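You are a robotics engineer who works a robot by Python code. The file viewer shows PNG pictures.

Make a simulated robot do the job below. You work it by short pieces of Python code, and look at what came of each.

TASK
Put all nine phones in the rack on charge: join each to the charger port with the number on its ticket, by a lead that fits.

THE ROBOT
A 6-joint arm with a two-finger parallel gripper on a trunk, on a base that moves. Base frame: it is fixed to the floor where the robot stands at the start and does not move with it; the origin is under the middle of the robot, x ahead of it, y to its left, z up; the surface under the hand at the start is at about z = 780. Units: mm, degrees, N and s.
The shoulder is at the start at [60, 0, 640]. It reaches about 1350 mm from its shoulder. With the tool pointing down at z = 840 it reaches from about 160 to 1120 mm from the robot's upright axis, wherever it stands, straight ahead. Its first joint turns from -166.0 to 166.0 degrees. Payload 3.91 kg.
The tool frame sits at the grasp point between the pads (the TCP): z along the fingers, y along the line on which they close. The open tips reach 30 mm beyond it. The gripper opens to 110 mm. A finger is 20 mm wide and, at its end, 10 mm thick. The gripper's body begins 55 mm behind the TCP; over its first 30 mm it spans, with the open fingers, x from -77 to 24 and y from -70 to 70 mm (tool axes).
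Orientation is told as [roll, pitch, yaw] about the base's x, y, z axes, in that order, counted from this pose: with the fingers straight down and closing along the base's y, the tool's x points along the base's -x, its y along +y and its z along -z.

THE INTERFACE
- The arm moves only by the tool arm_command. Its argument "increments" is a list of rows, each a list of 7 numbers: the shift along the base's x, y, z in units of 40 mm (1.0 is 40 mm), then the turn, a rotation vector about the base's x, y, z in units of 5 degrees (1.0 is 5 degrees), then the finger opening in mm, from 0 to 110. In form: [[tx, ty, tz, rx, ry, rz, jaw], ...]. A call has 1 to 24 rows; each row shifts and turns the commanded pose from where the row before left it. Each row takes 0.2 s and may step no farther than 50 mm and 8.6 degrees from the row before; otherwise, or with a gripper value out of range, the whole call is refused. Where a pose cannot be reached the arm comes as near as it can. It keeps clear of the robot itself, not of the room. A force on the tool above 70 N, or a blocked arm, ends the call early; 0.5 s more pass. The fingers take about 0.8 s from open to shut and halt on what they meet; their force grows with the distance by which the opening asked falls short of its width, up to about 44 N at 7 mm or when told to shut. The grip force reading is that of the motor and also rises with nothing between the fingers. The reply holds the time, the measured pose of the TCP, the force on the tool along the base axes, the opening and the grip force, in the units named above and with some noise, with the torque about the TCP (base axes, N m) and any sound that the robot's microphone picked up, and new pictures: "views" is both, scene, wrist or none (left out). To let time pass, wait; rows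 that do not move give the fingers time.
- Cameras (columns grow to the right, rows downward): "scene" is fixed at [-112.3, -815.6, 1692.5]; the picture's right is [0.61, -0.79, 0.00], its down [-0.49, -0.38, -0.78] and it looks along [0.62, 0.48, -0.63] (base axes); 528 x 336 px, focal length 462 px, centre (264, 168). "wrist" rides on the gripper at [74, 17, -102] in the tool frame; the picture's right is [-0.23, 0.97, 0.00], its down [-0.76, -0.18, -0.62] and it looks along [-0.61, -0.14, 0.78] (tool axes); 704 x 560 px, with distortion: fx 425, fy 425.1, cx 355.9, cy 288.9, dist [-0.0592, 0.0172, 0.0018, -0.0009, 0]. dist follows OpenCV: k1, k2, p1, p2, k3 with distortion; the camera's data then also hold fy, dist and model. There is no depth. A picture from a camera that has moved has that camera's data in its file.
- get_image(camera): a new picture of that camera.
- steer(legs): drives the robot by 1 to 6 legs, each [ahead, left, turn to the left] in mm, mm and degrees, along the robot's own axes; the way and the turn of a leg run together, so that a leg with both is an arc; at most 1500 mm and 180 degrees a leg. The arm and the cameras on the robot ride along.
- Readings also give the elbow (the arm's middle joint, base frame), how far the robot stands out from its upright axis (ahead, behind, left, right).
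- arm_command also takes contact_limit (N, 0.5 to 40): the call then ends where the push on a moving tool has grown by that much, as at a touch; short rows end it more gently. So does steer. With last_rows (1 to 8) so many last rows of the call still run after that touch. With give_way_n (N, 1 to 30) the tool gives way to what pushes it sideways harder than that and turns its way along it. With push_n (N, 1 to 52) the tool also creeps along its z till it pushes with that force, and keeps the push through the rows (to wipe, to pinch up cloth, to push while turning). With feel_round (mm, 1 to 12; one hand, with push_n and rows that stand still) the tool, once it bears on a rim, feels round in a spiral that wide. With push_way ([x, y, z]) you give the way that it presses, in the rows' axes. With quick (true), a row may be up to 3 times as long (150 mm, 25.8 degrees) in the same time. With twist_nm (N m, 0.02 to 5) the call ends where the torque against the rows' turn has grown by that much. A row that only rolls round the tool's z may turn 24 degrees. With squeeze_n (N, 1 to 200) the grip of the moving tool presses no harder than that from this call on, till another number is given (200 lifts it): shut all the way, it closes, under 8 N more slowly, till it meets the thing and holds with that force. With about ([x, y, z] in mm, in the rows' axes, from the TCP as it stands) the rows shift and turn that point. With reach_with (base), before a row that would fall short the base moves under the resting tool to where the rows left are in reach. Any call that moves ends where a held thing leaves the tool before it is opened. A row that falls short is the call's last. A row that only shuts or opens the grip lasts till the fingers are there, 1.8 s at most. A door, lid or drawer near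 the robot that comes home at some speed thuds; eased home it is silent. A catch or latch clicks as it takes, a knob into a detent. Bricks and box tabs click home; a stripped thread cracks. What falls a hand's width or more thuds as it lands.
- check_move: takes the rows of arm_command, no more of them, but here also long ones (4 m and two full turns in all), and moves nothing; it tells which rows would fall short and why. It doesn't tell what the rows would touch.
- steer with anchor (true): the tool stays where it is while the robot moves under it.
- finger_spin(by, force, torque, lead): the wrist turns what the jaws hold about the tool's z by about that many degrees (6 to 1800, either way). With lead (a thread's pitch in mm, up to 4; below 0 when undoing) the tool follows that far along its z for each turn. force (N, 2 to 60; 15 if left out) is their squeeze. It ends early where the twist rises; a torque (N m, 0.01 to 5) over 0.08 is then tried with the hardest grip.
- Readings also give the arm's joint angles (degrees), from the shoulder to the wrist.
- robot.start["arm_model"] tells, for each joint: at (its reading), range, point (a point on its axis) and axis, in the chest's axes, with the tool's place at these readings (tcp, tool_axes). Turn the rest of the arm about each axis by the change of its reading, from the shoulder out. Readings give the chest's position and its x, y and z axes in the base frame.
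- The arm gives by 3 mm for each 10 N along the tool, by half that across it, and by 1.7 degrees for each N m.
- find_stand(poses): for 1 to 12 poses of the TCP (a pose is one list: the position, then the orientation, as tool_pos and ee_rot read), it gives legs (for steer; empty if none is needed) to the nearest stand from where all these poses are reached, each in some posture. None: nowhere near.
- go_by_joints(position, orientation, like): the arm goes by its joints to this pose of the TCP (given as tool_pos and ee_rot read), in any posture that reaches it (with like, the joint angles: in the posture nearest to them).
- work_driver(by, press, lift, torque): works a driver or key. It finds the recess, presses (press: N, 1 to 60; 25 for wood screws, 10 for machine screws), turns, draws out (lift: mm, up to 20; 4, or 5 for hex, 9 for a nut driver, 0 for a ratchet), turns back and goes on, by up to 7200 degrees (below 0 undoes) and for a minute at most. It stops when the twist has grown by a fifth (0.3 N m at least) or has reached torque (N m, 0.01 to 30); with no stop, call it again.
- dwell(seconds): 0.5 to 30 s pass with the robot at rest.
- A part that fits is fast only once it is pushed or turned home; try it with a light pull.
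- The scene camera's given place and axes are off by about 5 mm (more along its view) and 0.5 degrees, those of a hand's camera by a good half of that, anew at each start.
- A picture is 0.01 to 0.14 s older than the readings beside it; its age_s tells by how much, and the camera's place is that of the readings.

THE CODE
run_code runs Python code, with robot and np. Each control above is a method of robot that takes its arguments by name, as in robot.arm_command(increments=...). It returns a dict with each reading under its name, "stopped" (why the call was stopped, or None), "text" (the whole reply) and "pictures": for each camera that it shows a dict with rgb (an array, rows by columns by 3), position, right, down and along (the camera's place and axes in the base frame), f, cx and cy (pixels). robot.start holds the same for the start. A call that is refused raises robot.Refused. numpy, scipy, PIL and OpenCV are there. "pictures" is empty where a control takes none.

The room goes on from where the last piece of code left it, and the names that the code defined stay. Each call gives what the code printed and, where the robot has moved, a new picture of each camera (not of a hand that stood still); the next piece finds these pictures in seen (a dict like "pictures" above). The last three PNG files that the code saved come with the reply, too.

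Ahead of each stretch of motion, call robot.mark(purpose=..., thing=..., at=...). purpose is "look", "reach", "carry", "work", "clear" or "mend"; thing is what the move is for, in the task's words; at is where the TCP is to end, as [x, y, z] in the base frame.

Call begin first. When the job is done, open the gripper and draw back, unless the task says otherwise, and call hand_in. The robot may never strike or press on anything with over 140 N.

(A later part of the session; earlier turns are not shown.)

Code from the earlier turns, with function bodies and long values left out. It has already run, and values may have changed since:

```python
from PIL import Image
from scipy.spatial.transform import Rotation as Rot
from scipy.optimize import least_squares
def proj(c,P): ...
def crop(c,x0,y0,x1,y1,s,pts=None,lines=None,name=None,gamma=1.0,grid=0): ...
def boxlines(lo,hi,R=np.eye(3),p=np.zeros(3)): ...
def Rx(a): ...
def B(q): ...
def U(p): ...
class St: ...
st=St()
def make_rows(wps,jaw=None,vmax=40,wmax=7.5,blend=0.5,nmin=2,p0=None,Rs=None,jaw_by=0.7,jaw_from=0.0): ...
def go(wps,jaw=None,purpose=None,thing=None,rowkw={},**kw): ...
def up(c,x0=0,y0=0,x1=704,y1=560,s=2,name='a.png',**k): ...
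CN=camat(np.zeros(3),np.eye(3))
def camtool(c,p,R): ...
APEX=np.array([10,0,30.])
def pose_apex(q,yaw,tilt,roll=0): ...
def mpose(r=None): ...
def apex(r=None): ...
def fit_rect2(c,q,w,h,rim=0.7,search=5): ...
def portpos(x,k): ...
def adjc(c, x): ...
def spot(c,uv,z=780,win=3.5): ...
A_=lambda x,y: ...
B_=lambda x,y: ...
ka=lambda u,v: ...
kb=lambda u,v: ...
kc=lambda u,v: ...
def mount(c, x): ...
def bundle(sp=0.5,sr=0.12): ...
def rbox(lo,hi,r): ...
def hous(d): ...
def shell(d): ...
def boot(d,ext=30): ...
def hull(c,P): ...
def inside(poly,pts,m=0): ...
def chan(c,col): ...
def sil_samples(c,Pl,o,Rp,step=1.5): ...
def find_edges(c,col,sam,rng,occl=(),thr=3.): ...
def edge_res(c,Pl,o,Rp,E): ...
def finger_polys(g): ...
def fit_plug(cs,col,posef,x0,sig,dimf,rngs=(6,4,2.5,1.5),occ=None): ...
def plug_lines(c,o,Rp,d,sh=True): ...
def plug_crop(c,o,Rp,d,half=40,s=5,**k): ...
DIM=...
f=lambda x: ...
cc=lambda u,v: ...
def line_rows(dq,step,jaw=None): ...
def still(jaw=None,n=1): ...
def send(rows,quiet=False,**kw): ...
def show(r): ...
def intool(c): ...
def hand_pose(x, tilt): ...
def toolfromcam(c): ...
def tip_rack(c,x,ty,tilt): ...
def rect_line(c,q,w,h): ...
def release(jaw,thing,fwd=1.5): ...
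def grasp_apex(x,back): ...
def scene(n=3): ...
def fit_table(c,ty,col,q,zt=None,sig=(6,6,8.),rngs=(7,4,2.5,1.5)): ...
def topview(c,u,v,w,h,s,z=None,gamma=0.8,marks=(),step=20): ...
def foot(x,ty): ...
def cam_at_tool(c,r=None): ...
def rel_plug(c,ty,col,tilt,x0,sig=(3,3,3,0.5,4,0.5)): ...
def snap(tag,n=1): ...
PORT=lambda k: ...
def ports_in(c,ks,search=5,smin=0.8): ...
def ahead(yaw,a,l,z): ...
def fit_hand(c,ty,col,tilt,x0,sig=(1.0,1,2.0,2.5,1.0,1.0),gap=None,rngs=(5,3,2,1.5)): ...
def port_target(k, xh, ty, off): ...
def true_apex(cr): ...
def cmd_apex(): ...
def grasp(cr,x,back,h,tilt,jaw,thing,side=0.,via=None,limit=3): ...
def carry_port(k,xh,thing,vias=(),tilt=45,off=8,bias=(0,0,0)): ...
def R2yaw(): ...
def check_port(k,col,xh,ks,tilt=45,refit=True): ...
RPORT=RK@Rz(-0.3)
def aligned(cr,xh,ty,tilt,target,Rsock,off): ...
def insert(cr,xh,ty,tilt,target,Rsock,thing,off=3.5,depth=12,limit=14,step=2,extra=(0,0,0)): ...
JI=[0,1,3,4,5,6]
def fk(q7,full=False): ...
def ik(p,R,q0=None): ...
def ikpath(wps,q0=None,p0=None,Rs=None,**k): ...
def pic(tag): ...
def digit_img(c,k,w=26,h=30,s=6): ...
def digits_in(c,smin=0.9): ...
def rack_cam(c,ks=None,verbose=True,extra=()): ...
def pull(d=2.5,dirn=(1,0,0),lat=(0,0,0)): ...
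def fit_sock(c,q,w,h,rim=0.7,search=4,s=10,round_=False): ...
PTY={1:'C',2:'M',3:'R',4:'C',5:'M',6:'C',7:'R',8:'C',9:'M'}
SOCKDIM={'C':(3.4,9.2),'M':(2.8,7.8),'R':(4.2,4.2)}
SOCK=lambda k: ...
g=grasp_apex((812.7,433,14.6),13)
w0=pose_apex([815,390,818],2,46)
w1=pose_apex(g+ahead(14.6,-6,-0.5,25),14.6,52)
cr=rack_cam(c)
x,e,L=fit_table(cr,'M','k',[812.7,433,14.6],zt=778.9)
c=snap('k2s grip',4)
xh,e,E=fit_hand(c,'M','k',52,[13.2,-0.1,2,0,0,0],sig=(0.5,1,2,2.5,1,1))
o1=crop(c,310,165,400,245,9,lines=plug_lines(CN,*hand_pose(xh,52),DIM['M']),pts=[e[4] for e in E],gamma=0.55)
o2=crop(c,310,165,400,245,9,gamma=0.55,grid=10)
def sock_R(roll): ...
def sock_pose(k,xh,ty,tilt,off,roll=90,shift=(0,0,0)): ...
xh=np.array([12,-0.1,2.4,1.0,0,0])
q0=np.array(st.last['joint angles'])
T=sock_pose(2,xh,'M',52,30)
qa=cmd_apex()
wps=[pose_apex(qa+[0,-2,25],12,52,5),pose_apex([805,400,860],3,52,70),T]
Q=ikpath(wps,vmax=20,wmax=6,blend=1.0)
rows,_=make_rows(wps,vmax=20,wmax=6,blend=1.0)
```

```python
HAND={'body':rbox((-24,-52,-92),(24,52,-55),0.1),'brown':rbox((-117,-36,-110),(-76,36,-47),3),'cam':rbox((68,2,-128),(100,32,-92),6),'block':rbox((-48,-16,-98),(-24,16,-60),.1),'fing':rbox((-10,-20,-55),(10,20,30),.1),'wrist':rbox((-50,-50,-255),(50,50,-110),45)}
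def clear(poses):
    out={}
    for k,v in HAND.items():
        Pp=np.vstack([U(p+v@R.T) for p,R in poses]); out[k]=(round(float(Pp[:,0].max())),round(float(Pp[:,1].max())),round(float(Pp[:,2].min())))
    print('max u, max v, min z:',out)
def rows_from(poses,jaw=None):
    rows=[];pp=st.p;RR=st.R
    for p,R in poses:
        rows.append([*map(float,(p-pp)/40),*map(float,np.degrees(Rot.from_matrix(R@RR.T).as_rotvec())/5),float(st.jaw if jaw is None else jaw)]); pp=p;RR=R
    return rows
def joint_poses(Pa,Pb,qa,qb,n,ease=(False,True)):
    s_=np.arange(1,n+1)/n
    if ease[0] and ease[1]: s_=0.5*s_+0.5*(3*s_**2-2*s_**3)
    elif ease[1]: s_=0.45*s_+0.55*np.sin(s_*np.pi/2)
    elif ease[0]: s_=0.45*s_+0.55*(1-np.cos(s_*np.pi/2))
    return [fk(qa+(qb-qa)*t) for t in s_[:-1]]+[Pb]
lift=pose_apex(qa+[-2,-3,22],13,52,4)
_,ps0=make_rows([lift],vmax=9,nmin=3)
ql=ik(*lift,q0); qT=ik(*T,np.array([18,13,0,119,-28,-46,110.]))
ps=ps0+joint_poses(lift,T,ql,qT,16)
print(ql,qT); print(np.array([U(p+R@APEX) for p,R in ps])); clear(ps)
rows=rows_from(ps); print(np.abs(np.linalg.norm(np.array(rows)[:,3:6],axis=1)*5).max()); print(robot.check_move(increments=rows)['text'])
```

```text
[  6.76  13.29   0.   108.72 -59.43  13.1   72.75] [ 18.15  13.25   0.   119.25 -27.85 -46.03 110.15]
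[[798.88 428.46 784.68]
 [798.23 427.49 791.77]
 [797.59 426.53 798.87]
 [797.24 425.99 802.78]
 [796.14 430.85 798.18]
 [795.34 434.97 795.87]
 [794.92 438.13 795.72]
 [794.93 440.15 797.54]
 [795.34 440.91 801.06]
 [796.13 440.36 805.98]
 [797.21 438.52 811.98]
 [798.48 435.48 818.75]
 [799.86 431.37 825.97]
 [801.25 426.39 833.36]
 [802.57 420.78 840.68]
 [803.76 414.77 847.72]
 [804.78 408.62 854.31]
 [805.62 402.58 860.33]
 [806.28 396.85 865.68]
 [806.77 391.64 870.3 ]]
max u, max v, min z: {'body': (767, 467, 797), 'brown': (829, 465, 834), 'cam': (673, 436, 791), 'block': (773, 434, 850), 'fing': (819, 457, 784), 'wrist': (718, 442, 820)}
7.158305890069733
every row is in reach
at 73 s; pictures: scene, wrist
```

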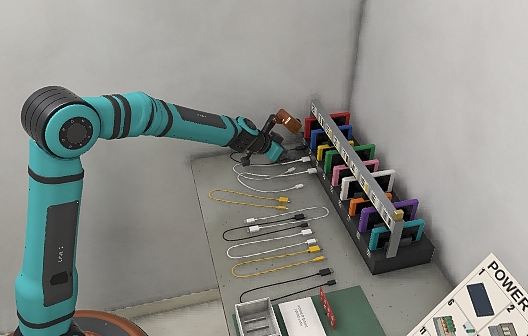

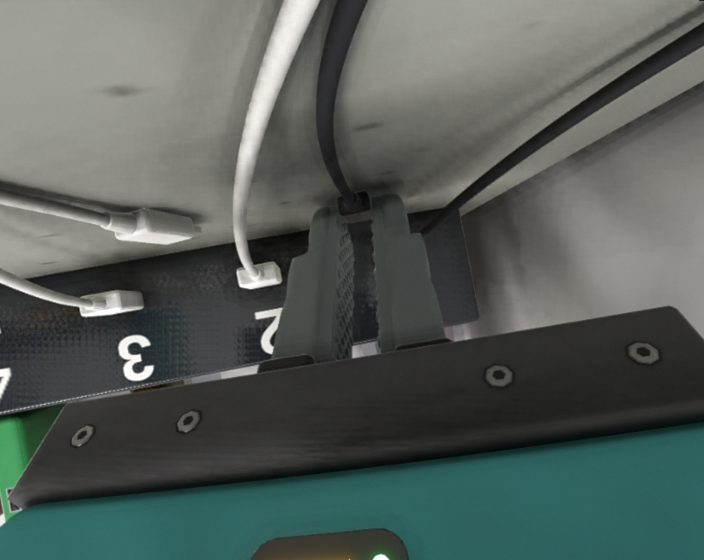

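```python
from scipy.interpolate import PchipInterpolator, CubicSpline
def bez(P,t):
    P=[np.array(p,float) for p in P]
    while len(P)>1: P=[(1-t)*a+t*b for a,b in zip(P[:-1],P[1:])]
    return P[0]
def wrist_path(ctrl,T,seed,n,delay=0.12,early=0.92,q0=None):
    """apex along a Bezier curve, wrist joints turning evenly"""
    qa=ik(st.p,st.R,q0); qb=ik(*T,np.array(seed,float))
    P=[cmd_apex()]+list(ctrl)+[U(T[0]+T[1]@APEX)]
    s_=np.arange(1,n+1)/n; s_=0.45*s_+0.55*(3*s_**2-2*s_**3)
    q=qa.copy(); out=[]; Q=[]
    for t in s_[:-1]:
        w=np.clip((t-delay)/(early-delay),0,1); w=0.6*w+0.4*(3*w*w-2*w**3)
        q[4:]=qa[4:]+(qb[4:]-qa[4:])*w; a=B(bez(P,t))
        def f(x):
            qq=q.copy(); qq[[0,1,3]]=x; p,R=fk(qq); return p+R@APEX-a
        q[[0,1,3]]=least_squares(f,q[[0,1,3]]).x; out.append(fk(q)); Q.append(q.copy())
    print('from',qa[JI],'to',qb[JI])
    return out+[T]
def run_poses(ps,purpose,thing,jaws=None,dry=False,**kw):
    rows=rows_from(ps)
    if jaws is not None:
        for r_,j in zip(rows,jaws): r_[6]=float(j)
    A=np.array(rows); print('max step',np.linalg.norm(A[:,:3],axis=1).max()*40,np.linalg.norm(A[:,3:6],axis=1).max()*5,len(rows)); clear(ps)
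    t=robot.check_move(increments=rows[:24])['text']; print(t)
    if dry or 'every row' not in t: return None
    robot.mark(purpose=purpose,thing=thing,at=[float(a) for a in ps[-1][0]])
    return send(rows,**kw)
T=sock_pose(2,xh,'M',52,26)
ps=wrist_path([qa+[-2,0,45],[795,395,872]],T,[18,13,0,119,-28,-46,110.],21)
r=run_poses(ps,'carry','small plug of the left black lead to phone 2')
c=snap('P2 pre',4)
```

```text
from [  6.13  14.74 109.27 -68.74  14.04  78.6 ] to [ 18.28  13.56 118.82 -28.06 -45.96 110.35]
max step 7.835335556763917 8.273170982074907 21
max u, max v, min z: {'body': (767, 468, 818), 'brown': (829, 467, 834), 'cam': (677, 425, 790), 'block': (777, 435, 854), 'fing': (823, 451, 784), 'wrist': (720, 443, 820)}
every row is in reach
t 78.2 | apex [813.7  391.19 869.97] err [ 2.88 -0.4  -0.4 ] rot err [-0.03 -0.28 -0.1 ] | F [ 0.46 -0.28  0.2 ] T [-0.   -0.01 -0.02] gap 9.8 gf 44.0 J [18.4, 13.2, 0.0, 119.0, -28.3, -46.2, 110.4]
at 78 s; pictures: scene, wrist
```

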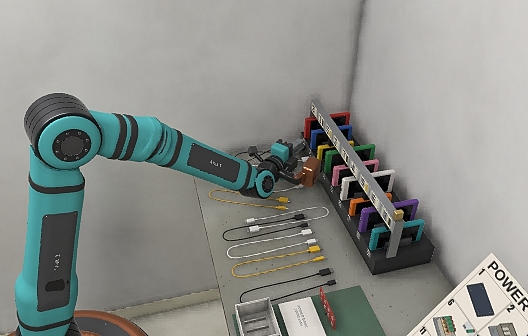

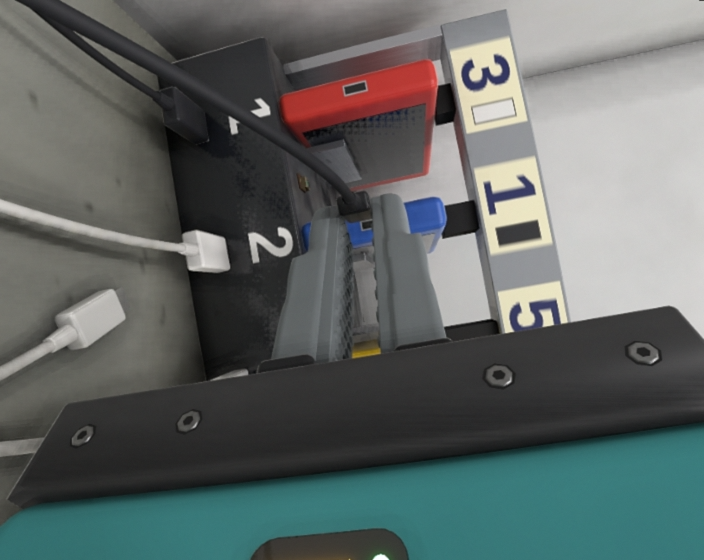

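```python
DONEP=set()
def socks_in(c,smin=0.88):
    out={}
    for k in range(1,10):
        if k in DONEP: continue
        q=SOCK(k); d=B(q)-c['position']
        if d@c['along']<0.7*np.linalg.norm(d): continue
        px=proj(c,B(q))[0]
        if not(10<px[0]<694 and 10<px[1]<400): continue
        q2,s_,px=fit_sock(c,q,*SOCKDIM[PTY[k]],round_=PTY[k]=='R',search=5)
        if s_>smin: out[k]=(q,px)
    return out
def full_cam(c,extra=()):
    so=socks_in(cam_at_tool(c,c['r'])); print('sockets',list(so))
    return rack_cam(c,extra=list(so.values())+list(extra))
def show_sock(c,cr,k,xh,ty,tilt,name='a.png',gamma=0.7):
    o,Rp=hand_pose(xh,tilt); w,h=SOCKDIM[PTY[k]]
    o1=crop(c,320,175,400,255,10,lines=plug_lines(CN,o,Rp,DIM[ty])+[(rect_line(cr,SOCK(k),w,h),(0,255,0))],gamma=gamma); o2=crop(c,320,175,400,255,10,gamma=gamma,grid=10)
    Image.fromarray(np.hstack([o1,o2])).save(name)
    tip,Rt=tip_rack(cr,xh,ty,tilt); print('to go',SOCK(k)-tip,'axis',Rt[:,0])
cr=full_cam(c)
show_sock(c,cr,2,xh,'M',52,gamma=0.6)
```

```text
sockets [1]
ports [] digits [2] corr [-2.81  0.4  -0.44] [0.01 0.04 0.13] maxres 0.25
to go [25.94 -0.16  0.7 ] axis [ 1. -0.  0.]
at 78 s; pictures: a.png
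```

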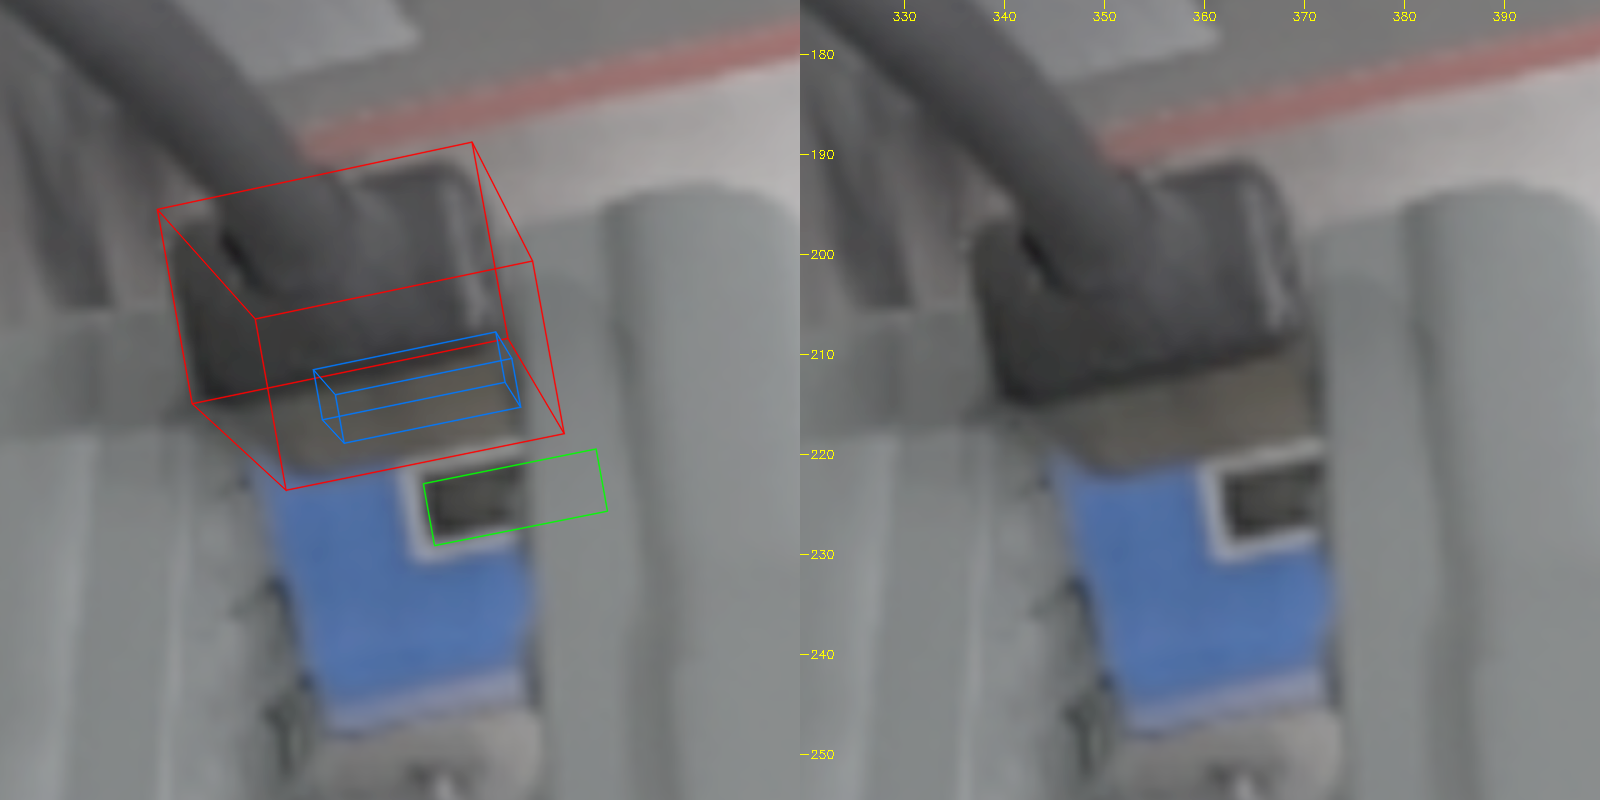

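```python
xh=np.array([12.3,0.0,2.2,-0.2,0,0])
p,R=aligned(cr,xh,'M',52,SOCK(2),sock_R(90),5)
r=go([(p,R)],purpose='work',thing='plug the black lead into phone 2',rowkw=dict(vmax=7))
c=snap('P2 near',4); cr=full_cam(c); show_sock(c,cr,2,xh,'M',52,gamma=0.6)
```

```text
t 79.7 | apex [832.29 392.47 870.3 ] err [ 0.88  0.89 -0.6 ] rot err [0.  0.  0.1] | F [0.22 0.04 0.7 ] T [-0.   -0.03  0.02] gap 9.8 gf 43.8 J [18.6, 14.6, 0.0, 117.0, -27.4, -45.1, 110.1]
sockets [1]
ports [] digits [1, 2] corr [-1.68 -0.28 -0.41] [-0.02  0.1   0.08] maxres 0.51
to go [ 5.94 -0.73  0.38] axis [ 1. -0. -0.]
at 80 s; pictures: scene, wrist, a.png
```

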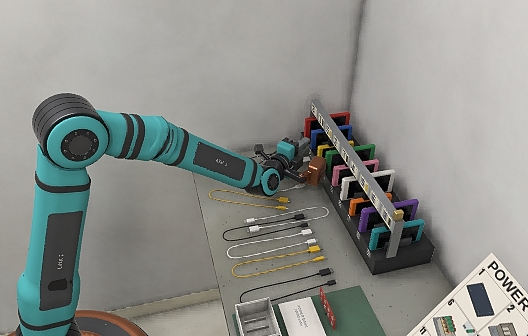

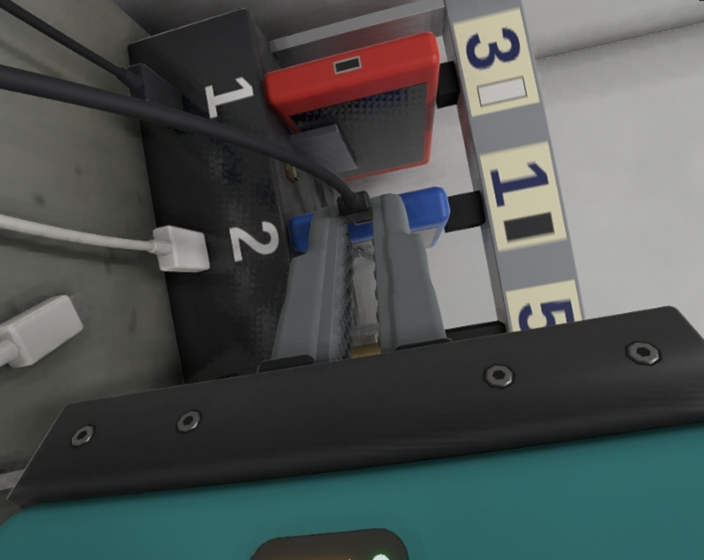

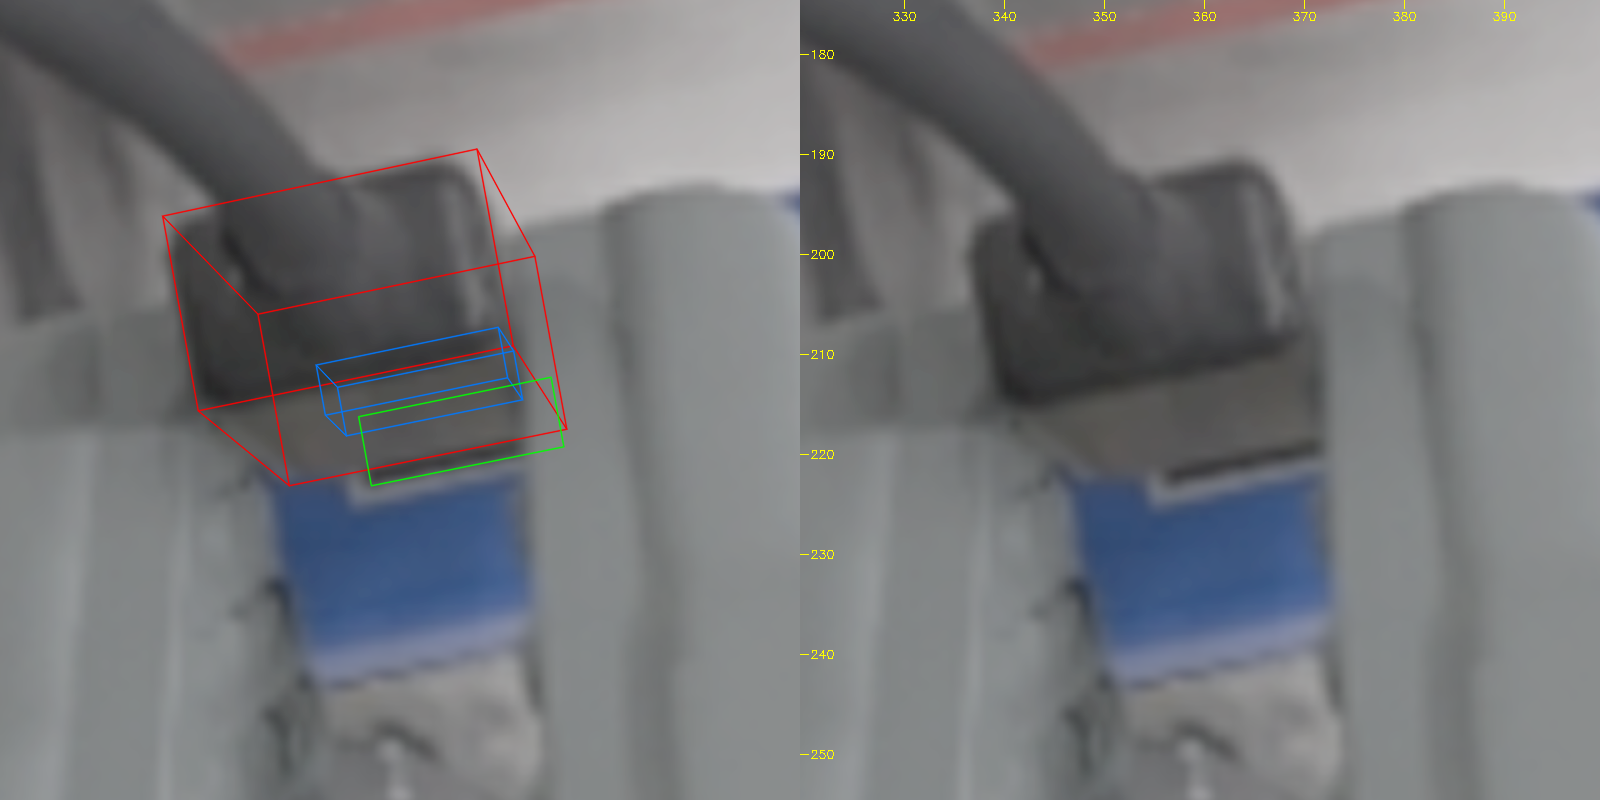

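```python
def push(d,depth,thing=None,limit=14,step=1.5,first=2.0):
    """close the sideways error d (rack frame) over the first millimetres, then push along the socket's axis"""
    a0=apex()
    if thing: robot.mark(purpose='work',thing=thing,at=[float(a) for a in st.p+B([d[0]+depth-6,d[1],d[2]])])
    rows=line_rows([first,d[1],d[2]],2.2)+line_rows(U(RPORT[:,0])*(d[0]-first+depth),step)
    r=send(rows,contact_limit=limit); print('moved',apex()-a0); return 'snap' in r['text']
ok=push([5.9,-0.85,0.4],11)
c=snap('P2 push',3); cr=full_cam(c); show_sock(c,cr,2,xh,'M',52,gamma=0.6)
```

```text
t 82.3 | apex [838.35 391.27 870.85] err [ 0.    0.76 -0.5 ] rot err [ 0.06 -0.08 -0.5 ] | F [-4.12  3.28  1.2 ] T [-0.03 -0.05 -0.06] gap 9.8 gf 44.3 J [18.6, 15.0, 0.0, 116.3, -26.4, -44.8, 109.4]
    stopped in row 10: the force on the tool changed by as much as was asked; the commanded pose now lies on the row's line, as far along as the tool got
moved [ 6.06 -1.19  0.55]
sockets [1]
ports [] digits [1, 2] corr [-0.61  0.44 -0.19] [-0.01  0.06  0.04] maxres 0.4
to go [-1.18 -0.05 -0.44] axis [ 1.   -0.01  0.  ]
at 82 s; pictures: scene, wrist, a.png
```

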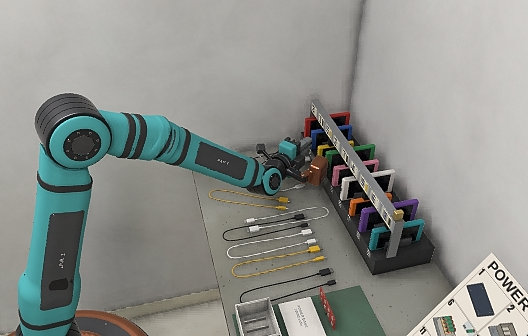

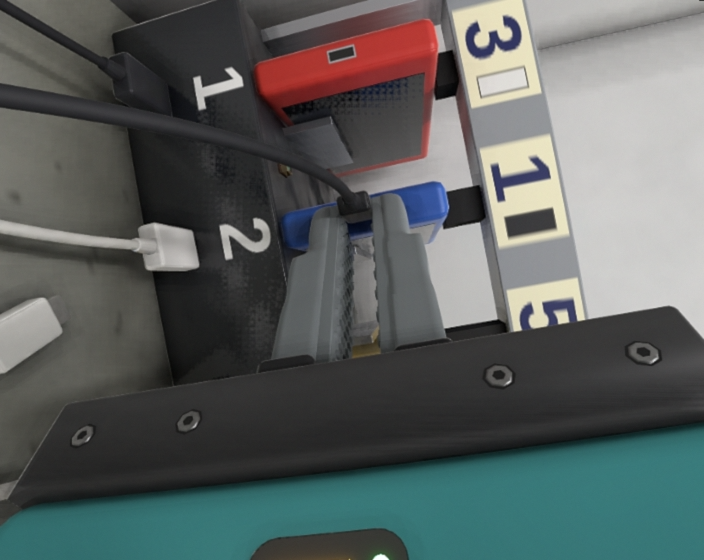

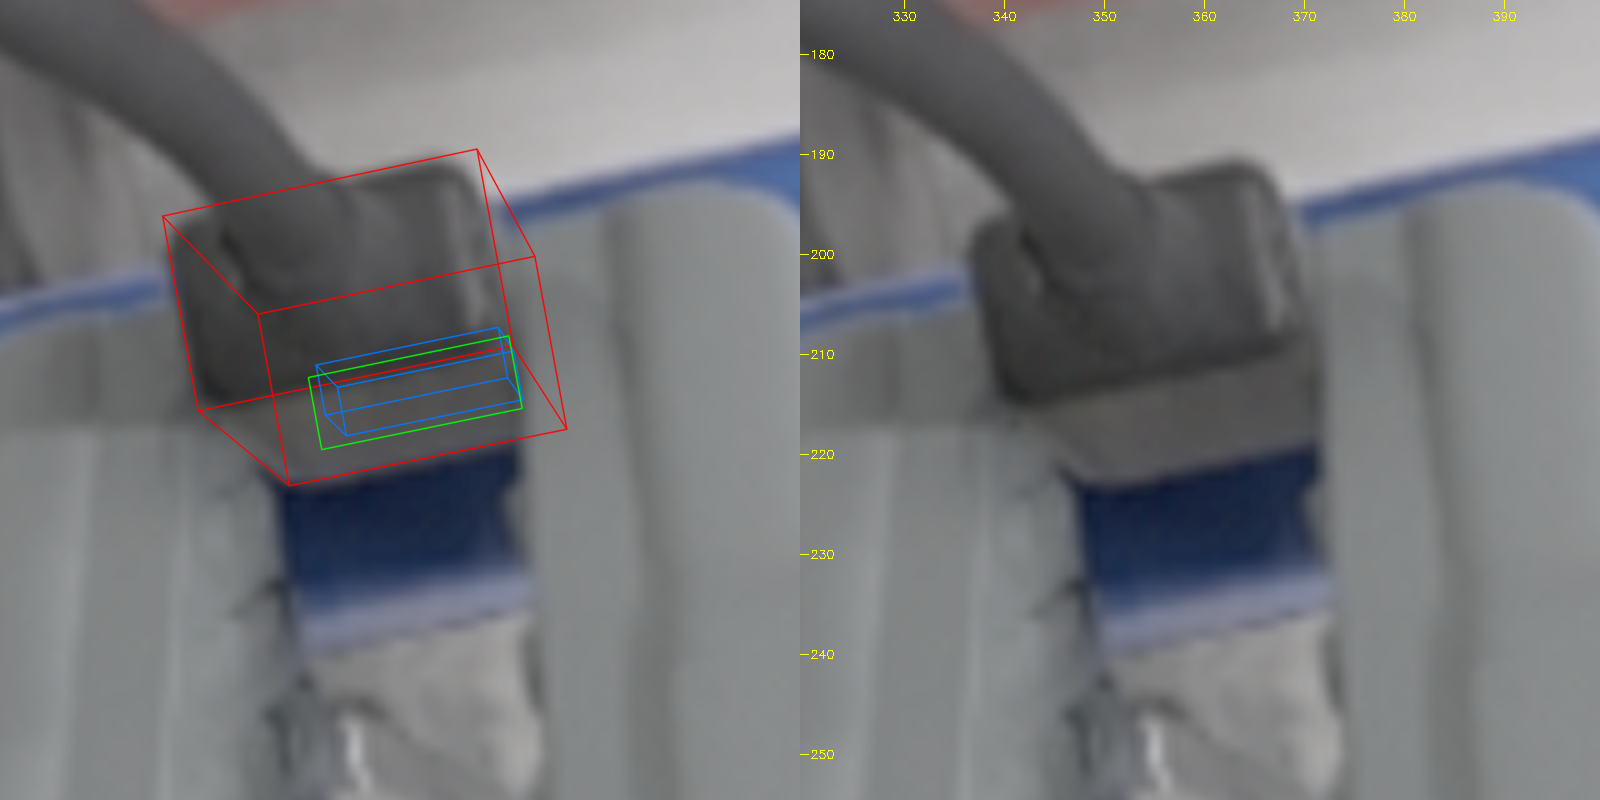

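```python
S=scene(8); p,R=toolfromcam(cr)
ph=[proj(S,B(l)) for l in boxlines((854.3,PORT(4)[1]-7,836),(1004,PORT(4)[1]+7,912))]
o1=crop(S,280,130,350,200,12,gamma=0.7,grid=10)
o2=crop(S,280,130,350,200,12,gamma=0.7,lines=[(proj(S,p+l@R.T),(0,255,255)) for l in boxlines((-115,-35,-108),(-76,35,-48))]+ph)
Image.fromarray(np.hstack([o1,o2])).save('a.png')
for k,v in HAND.items():
    Pp=U(p+v@R.T); i=np.argmax(Pp[:,0]); print(k,Pp[i])
```

```text
body [790.32 313.47 818.65]
brown [851.54 244.96 837.5 ]
cam [702.95 366.44 878.58]
block [800.78 291.27 854.63]
fing [849.73 375.81 850.73]
wrist [743.74 273.84 865.5 ]
at 82 s; pictures: a.png
```

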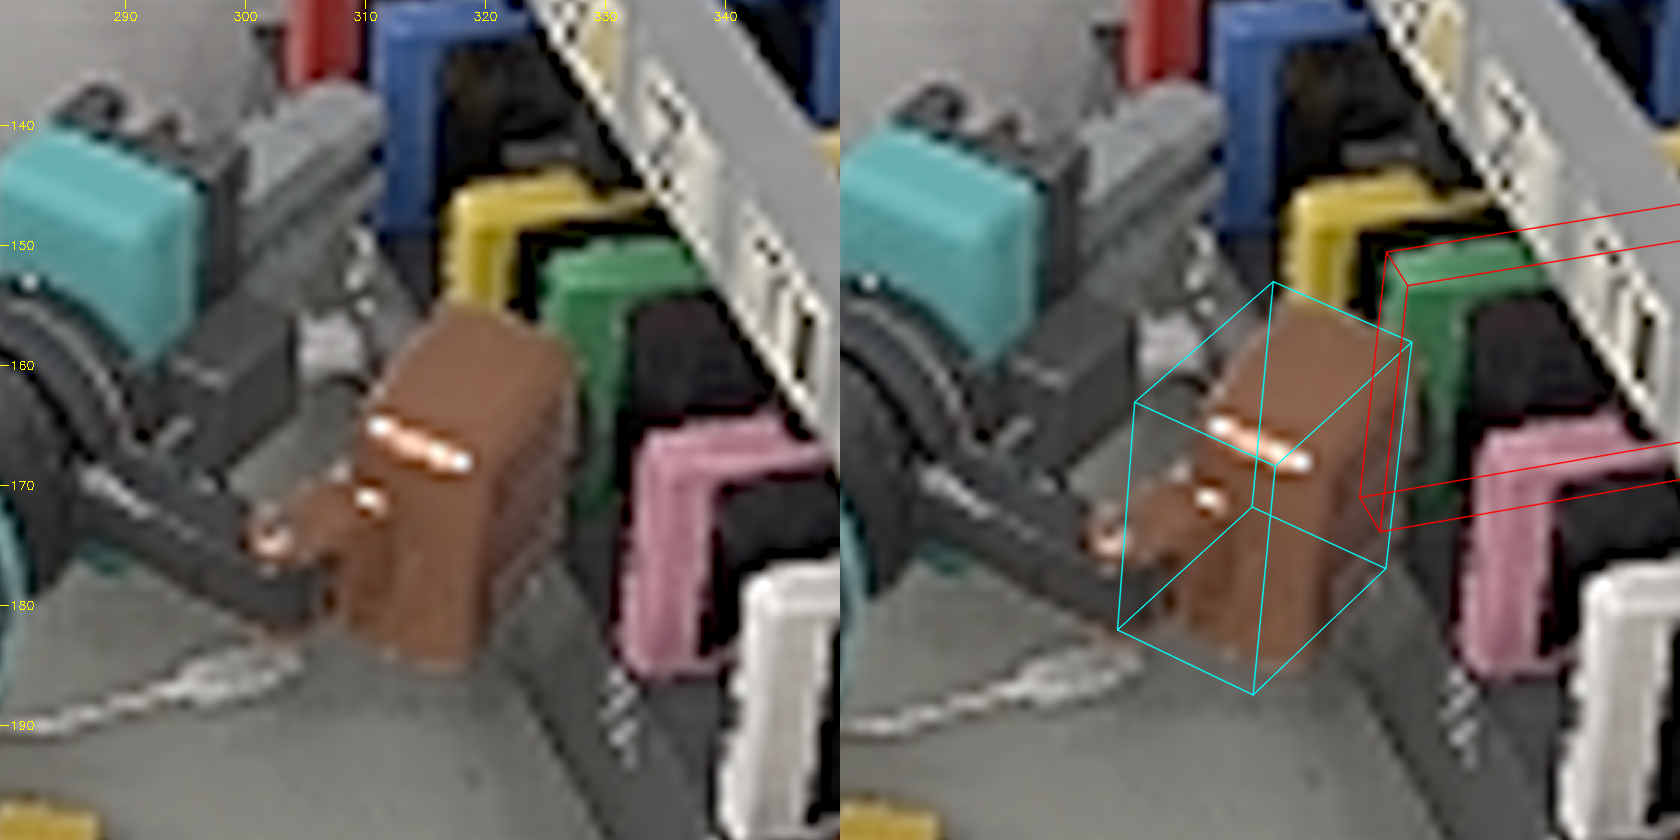

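```python
def turn_about_tip(xh,ty,tilt,axis,deg,shift=(0,0,0)):
    o,Rp=hand_pose(xh,tilt); t=o+Rp@np.array([DIM[ty]['sl'],0,0]); tip=st.p+st.R@t
    R=Rot.from_rotvec(B(axis)*np.radians(deg)).as_matrix()@st.R
    return (tip+B(shift)-R@t,R)
r=go([turn_about_tip(xh,'M',52,(1,0,0),-4,(-1.2,0.3,-0.4))],purpose='mend',thing='lift the hand clear of the rack base and plug the black lead into phone 2',rowkw=dict(wmax=2))
c=snap('P2 rolled',3); cr=full_cam(c); show_sock(c,cr,2,xh,'M',52,gamma=0.6)
```

```text
t 83.4 | apex [838.6  391.14 870.55] err [ 1.34  0.38 -0.57] rot err [ 0.78 -0.08 -0.74] | F [-5.56  3.19 -1.8 ] T [0.22 0.04 0.02] gap 9.8 gf 44.1 J [18.5, 14.5, 0.0, 116.1, -27.3, -42.1, 107.9]
sockets [1]
ports [] digits [1, 2] corr [-1.55  0.55 -0.5 ] [0.11 0.15 0.07] maxres 0.55
to go [-0.47  0.03  0.04] axis [ 1.   -0.02 -0.  ]
at 83 s; pictures: scene, wrist, a.png
```

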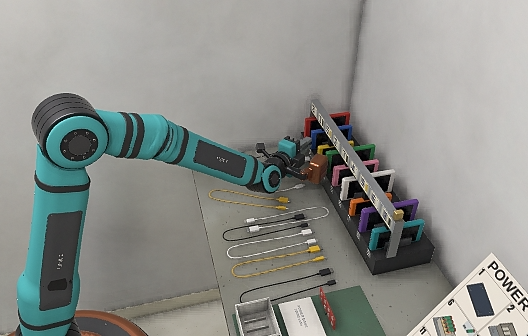

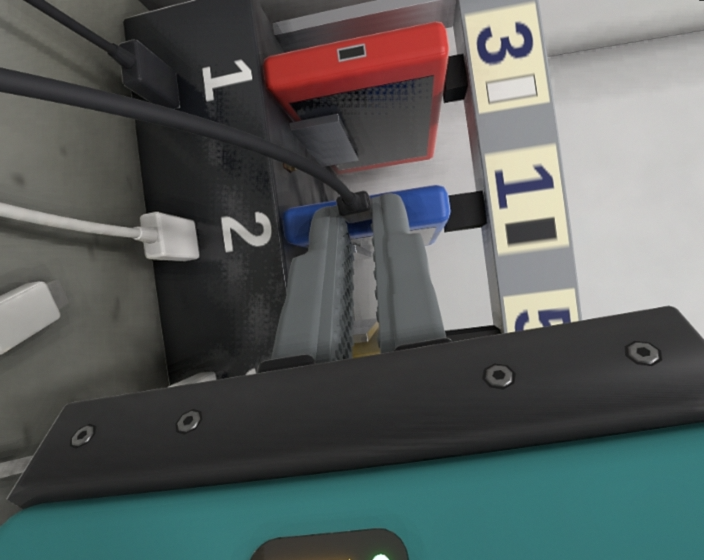

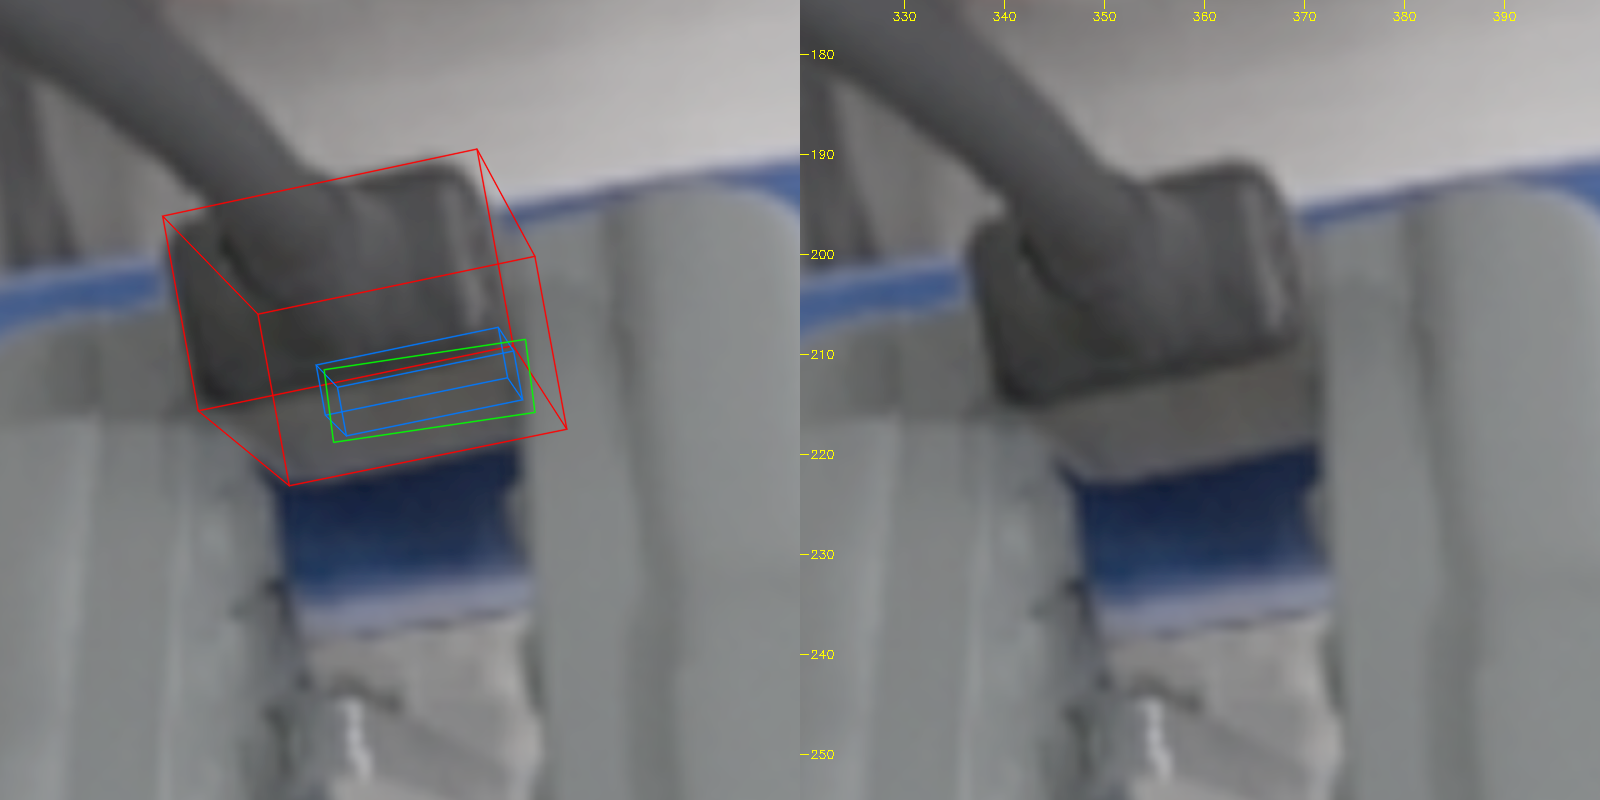

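```python
a0=apex(); r=send(line_rows([3,0,0],1.5)+still(n=3)); print('moved',apex()-a0)
c=snap('P2 press',3); cr=full_cam(c); show_sock(c,cr,2,xh,'M',52,gamma=0.6)
```

```text
t 84.4 | apex [838.36 391.56 872.5 ] err [-2.08  0.94  1.43] rot err [ 0.54 -0.26 -1.14] | F [-10.26   3.76  -1.5 ] T [ 0.26 -0.11 -0.48] gap 9.8 gf 43.9 J [18.4, 14.5, 0.0, 116.0, -26.8, -41.8, 107.1]
    mean force: [-7.08, 9.15, -1.93]
moved [-0.24  0.42  1.95]
sockets [1]
ports [] digits [1, 2] corr [-0.82  0.24 -2.12] [-0.07  0.11  0.04] maxres 0.42
to go [-0.96  0.06 -0.31] axis [ 1.   -0.02  0.  ]
at 84 s; pictures: scene, wrist, a.png
```

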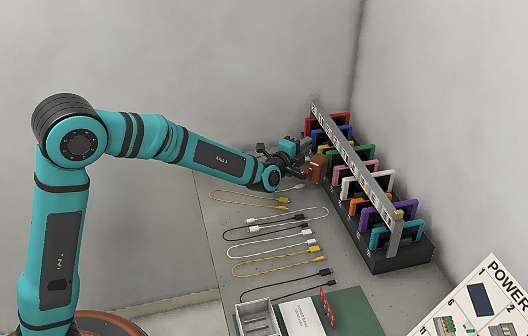

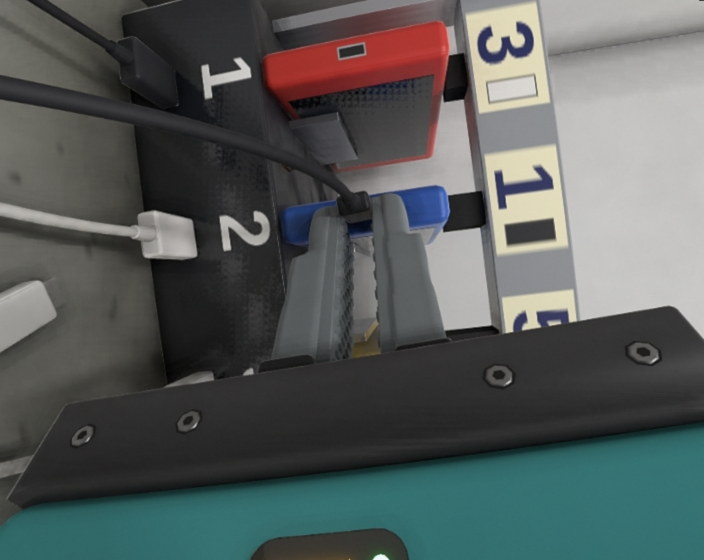

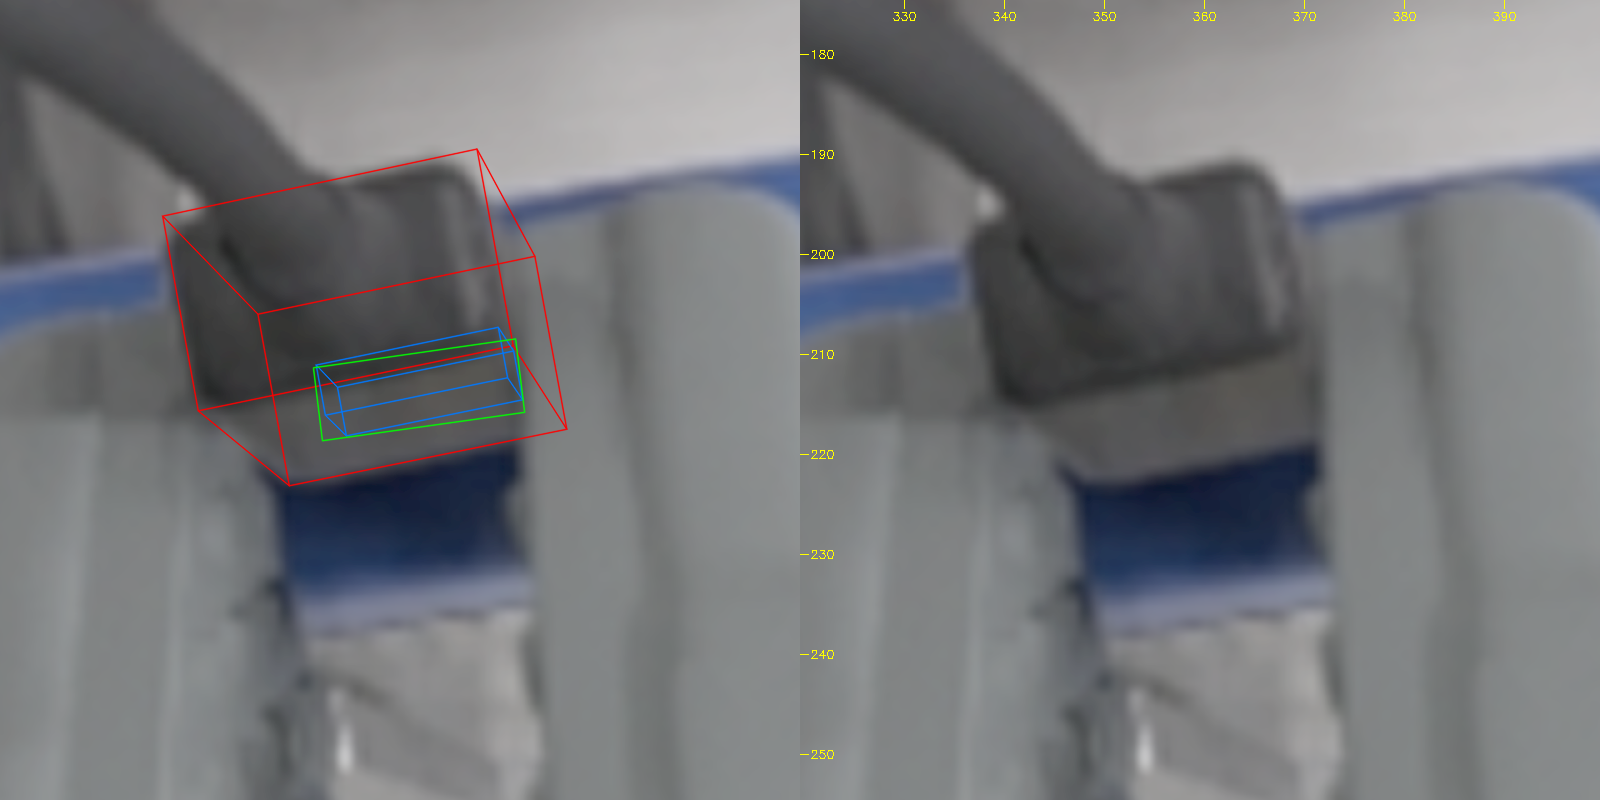

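```python
def turn_tip(xh,ty,tilt,rv,shift=(0,0,0)):
    o,Rp=hand_pose(xh,tilt); t=o+Rp@np.array([DIM[ty]['sl'],0,0]); tip=st.p+st.R@t
    R=Rot.from_rotvec(np.radians(B(rv))).as_matrix()@st.R
    return (tip+B(shift)-R@t,R)
r=go([turn_tip(xh,'M',52,(3,0,-4),(-4.0,0.5,0))],purpose='mend',thing='swing the hand clear of phone 4 and plug the black lead into phone 2',rowkw=dict(wmax=2))
c=snap('P2 yawed',3); cr=full_cam(c); show_sock(c,cr,2,xh,'M',52,gamma=0.6)
```

```text
t 85.7 | apex [838.8  393.47 870.38] err [ 2.54  0.88 -0.49] rot err [-0.14 -0.09 -0.31] | F [ 2.7  -0.58  2.1 ] T [ 0.08 -0.08 -0.11] gap 9.8 gf 43.7 J [17.1, 14.5, 0.0, 116.7, -19.7, -42.4, 103.8]
sockets [1]
ports [] digits [1, 2] corr [-0.92 -0.53 -0.03] [0.03 0.09 0.04] maxres 0.49
to go [-1.12 -0.1  -0.14] axis [ 1.   -0.08 -0.  ]
at 86 s; pictures: scene, wrist, a.png
```

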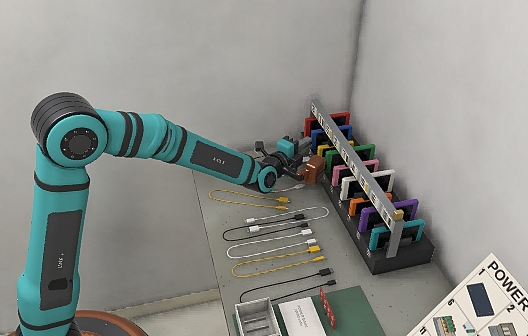

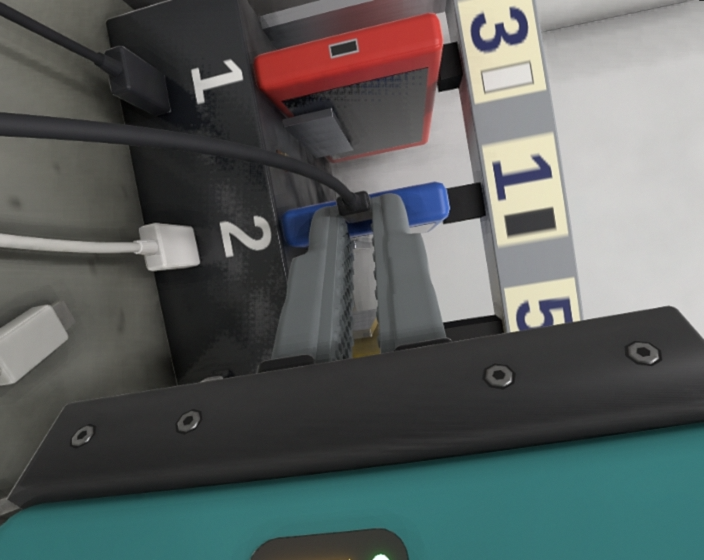

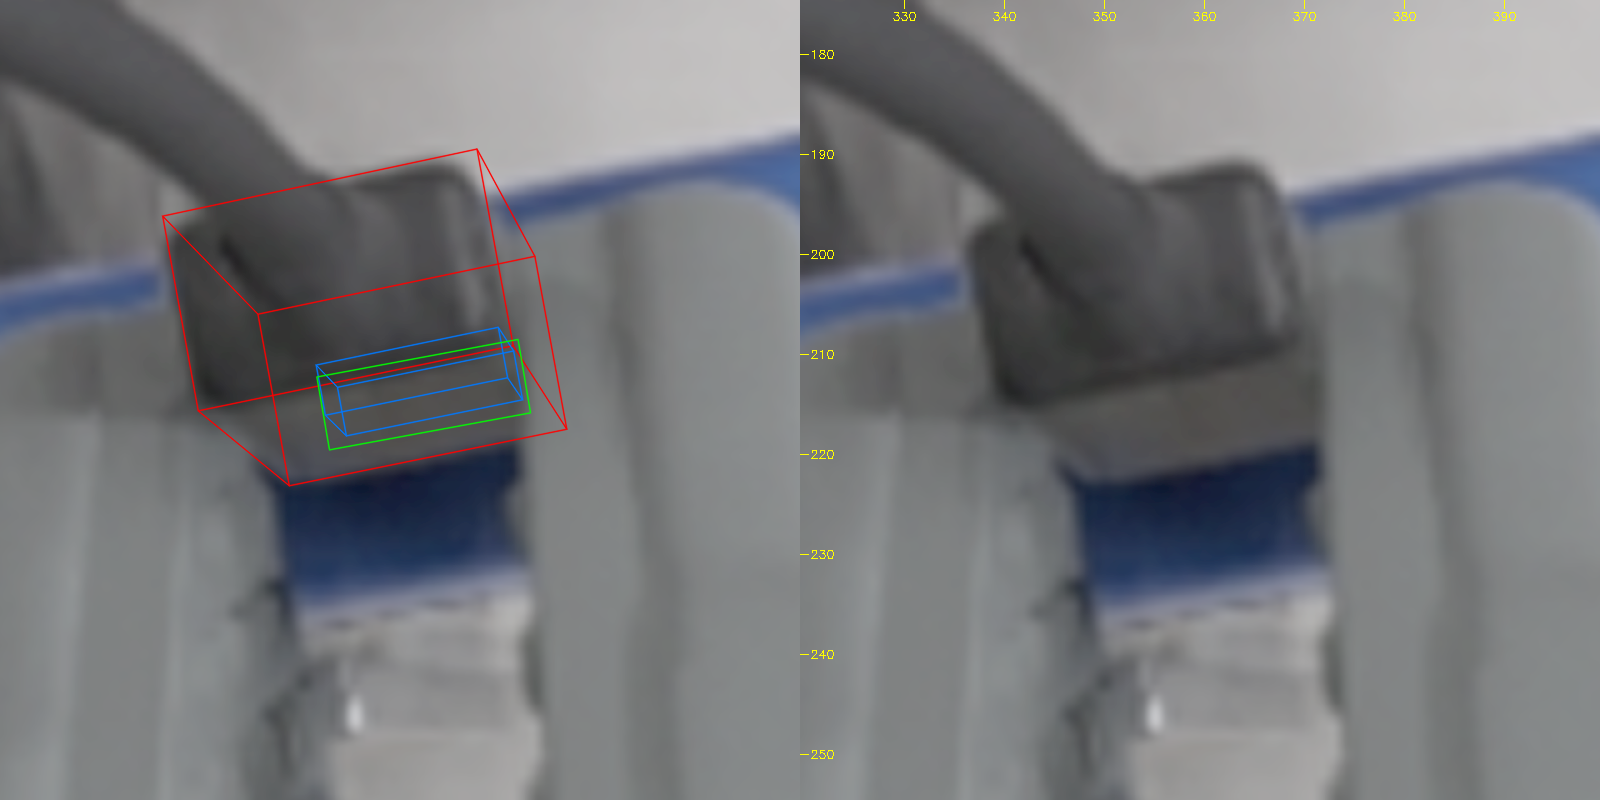

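```python
a0=apex(); r=send(line_rows([14,0,-0.2],1.5),contact_limit=16); print('moved',apex()-a0)
c=snap('P2 push2',3); cr=full_cam(c); show_sock(c,cr,2,xh,'M',52,gamma=0.6)
```

```text
t 88.0 | apex [842.84 392.4  872.04] err [ 0.02 -0.26  1.41] rot err [-0.23  0.22 -0.11] | F [-3.08 -3.22  0.  ] T [-0.06  0.01  0.02] gap 9.8 gf 43.6 J [17.3, 14.7, 0.0, 116.3, -20.4, -42.2, 104.5]
    heard: snap | stopped in row 9: the force on the tool changed by as much as was asked; the commanded pose now lies on the row's line, as far along as the tool got
moved [ 4.04 -1.07  1.66]
sockets [1]
ports [] digits [1, 2] corr [-1.5   0.27 -1.53] [0.06 0.14 0.04] maxres 0.54
to go [-4.59  0.11 -0.2 ] axis [ 1.   -0.08 -0.01]
at 88 s; pictures: scene, wrist, a.png
```

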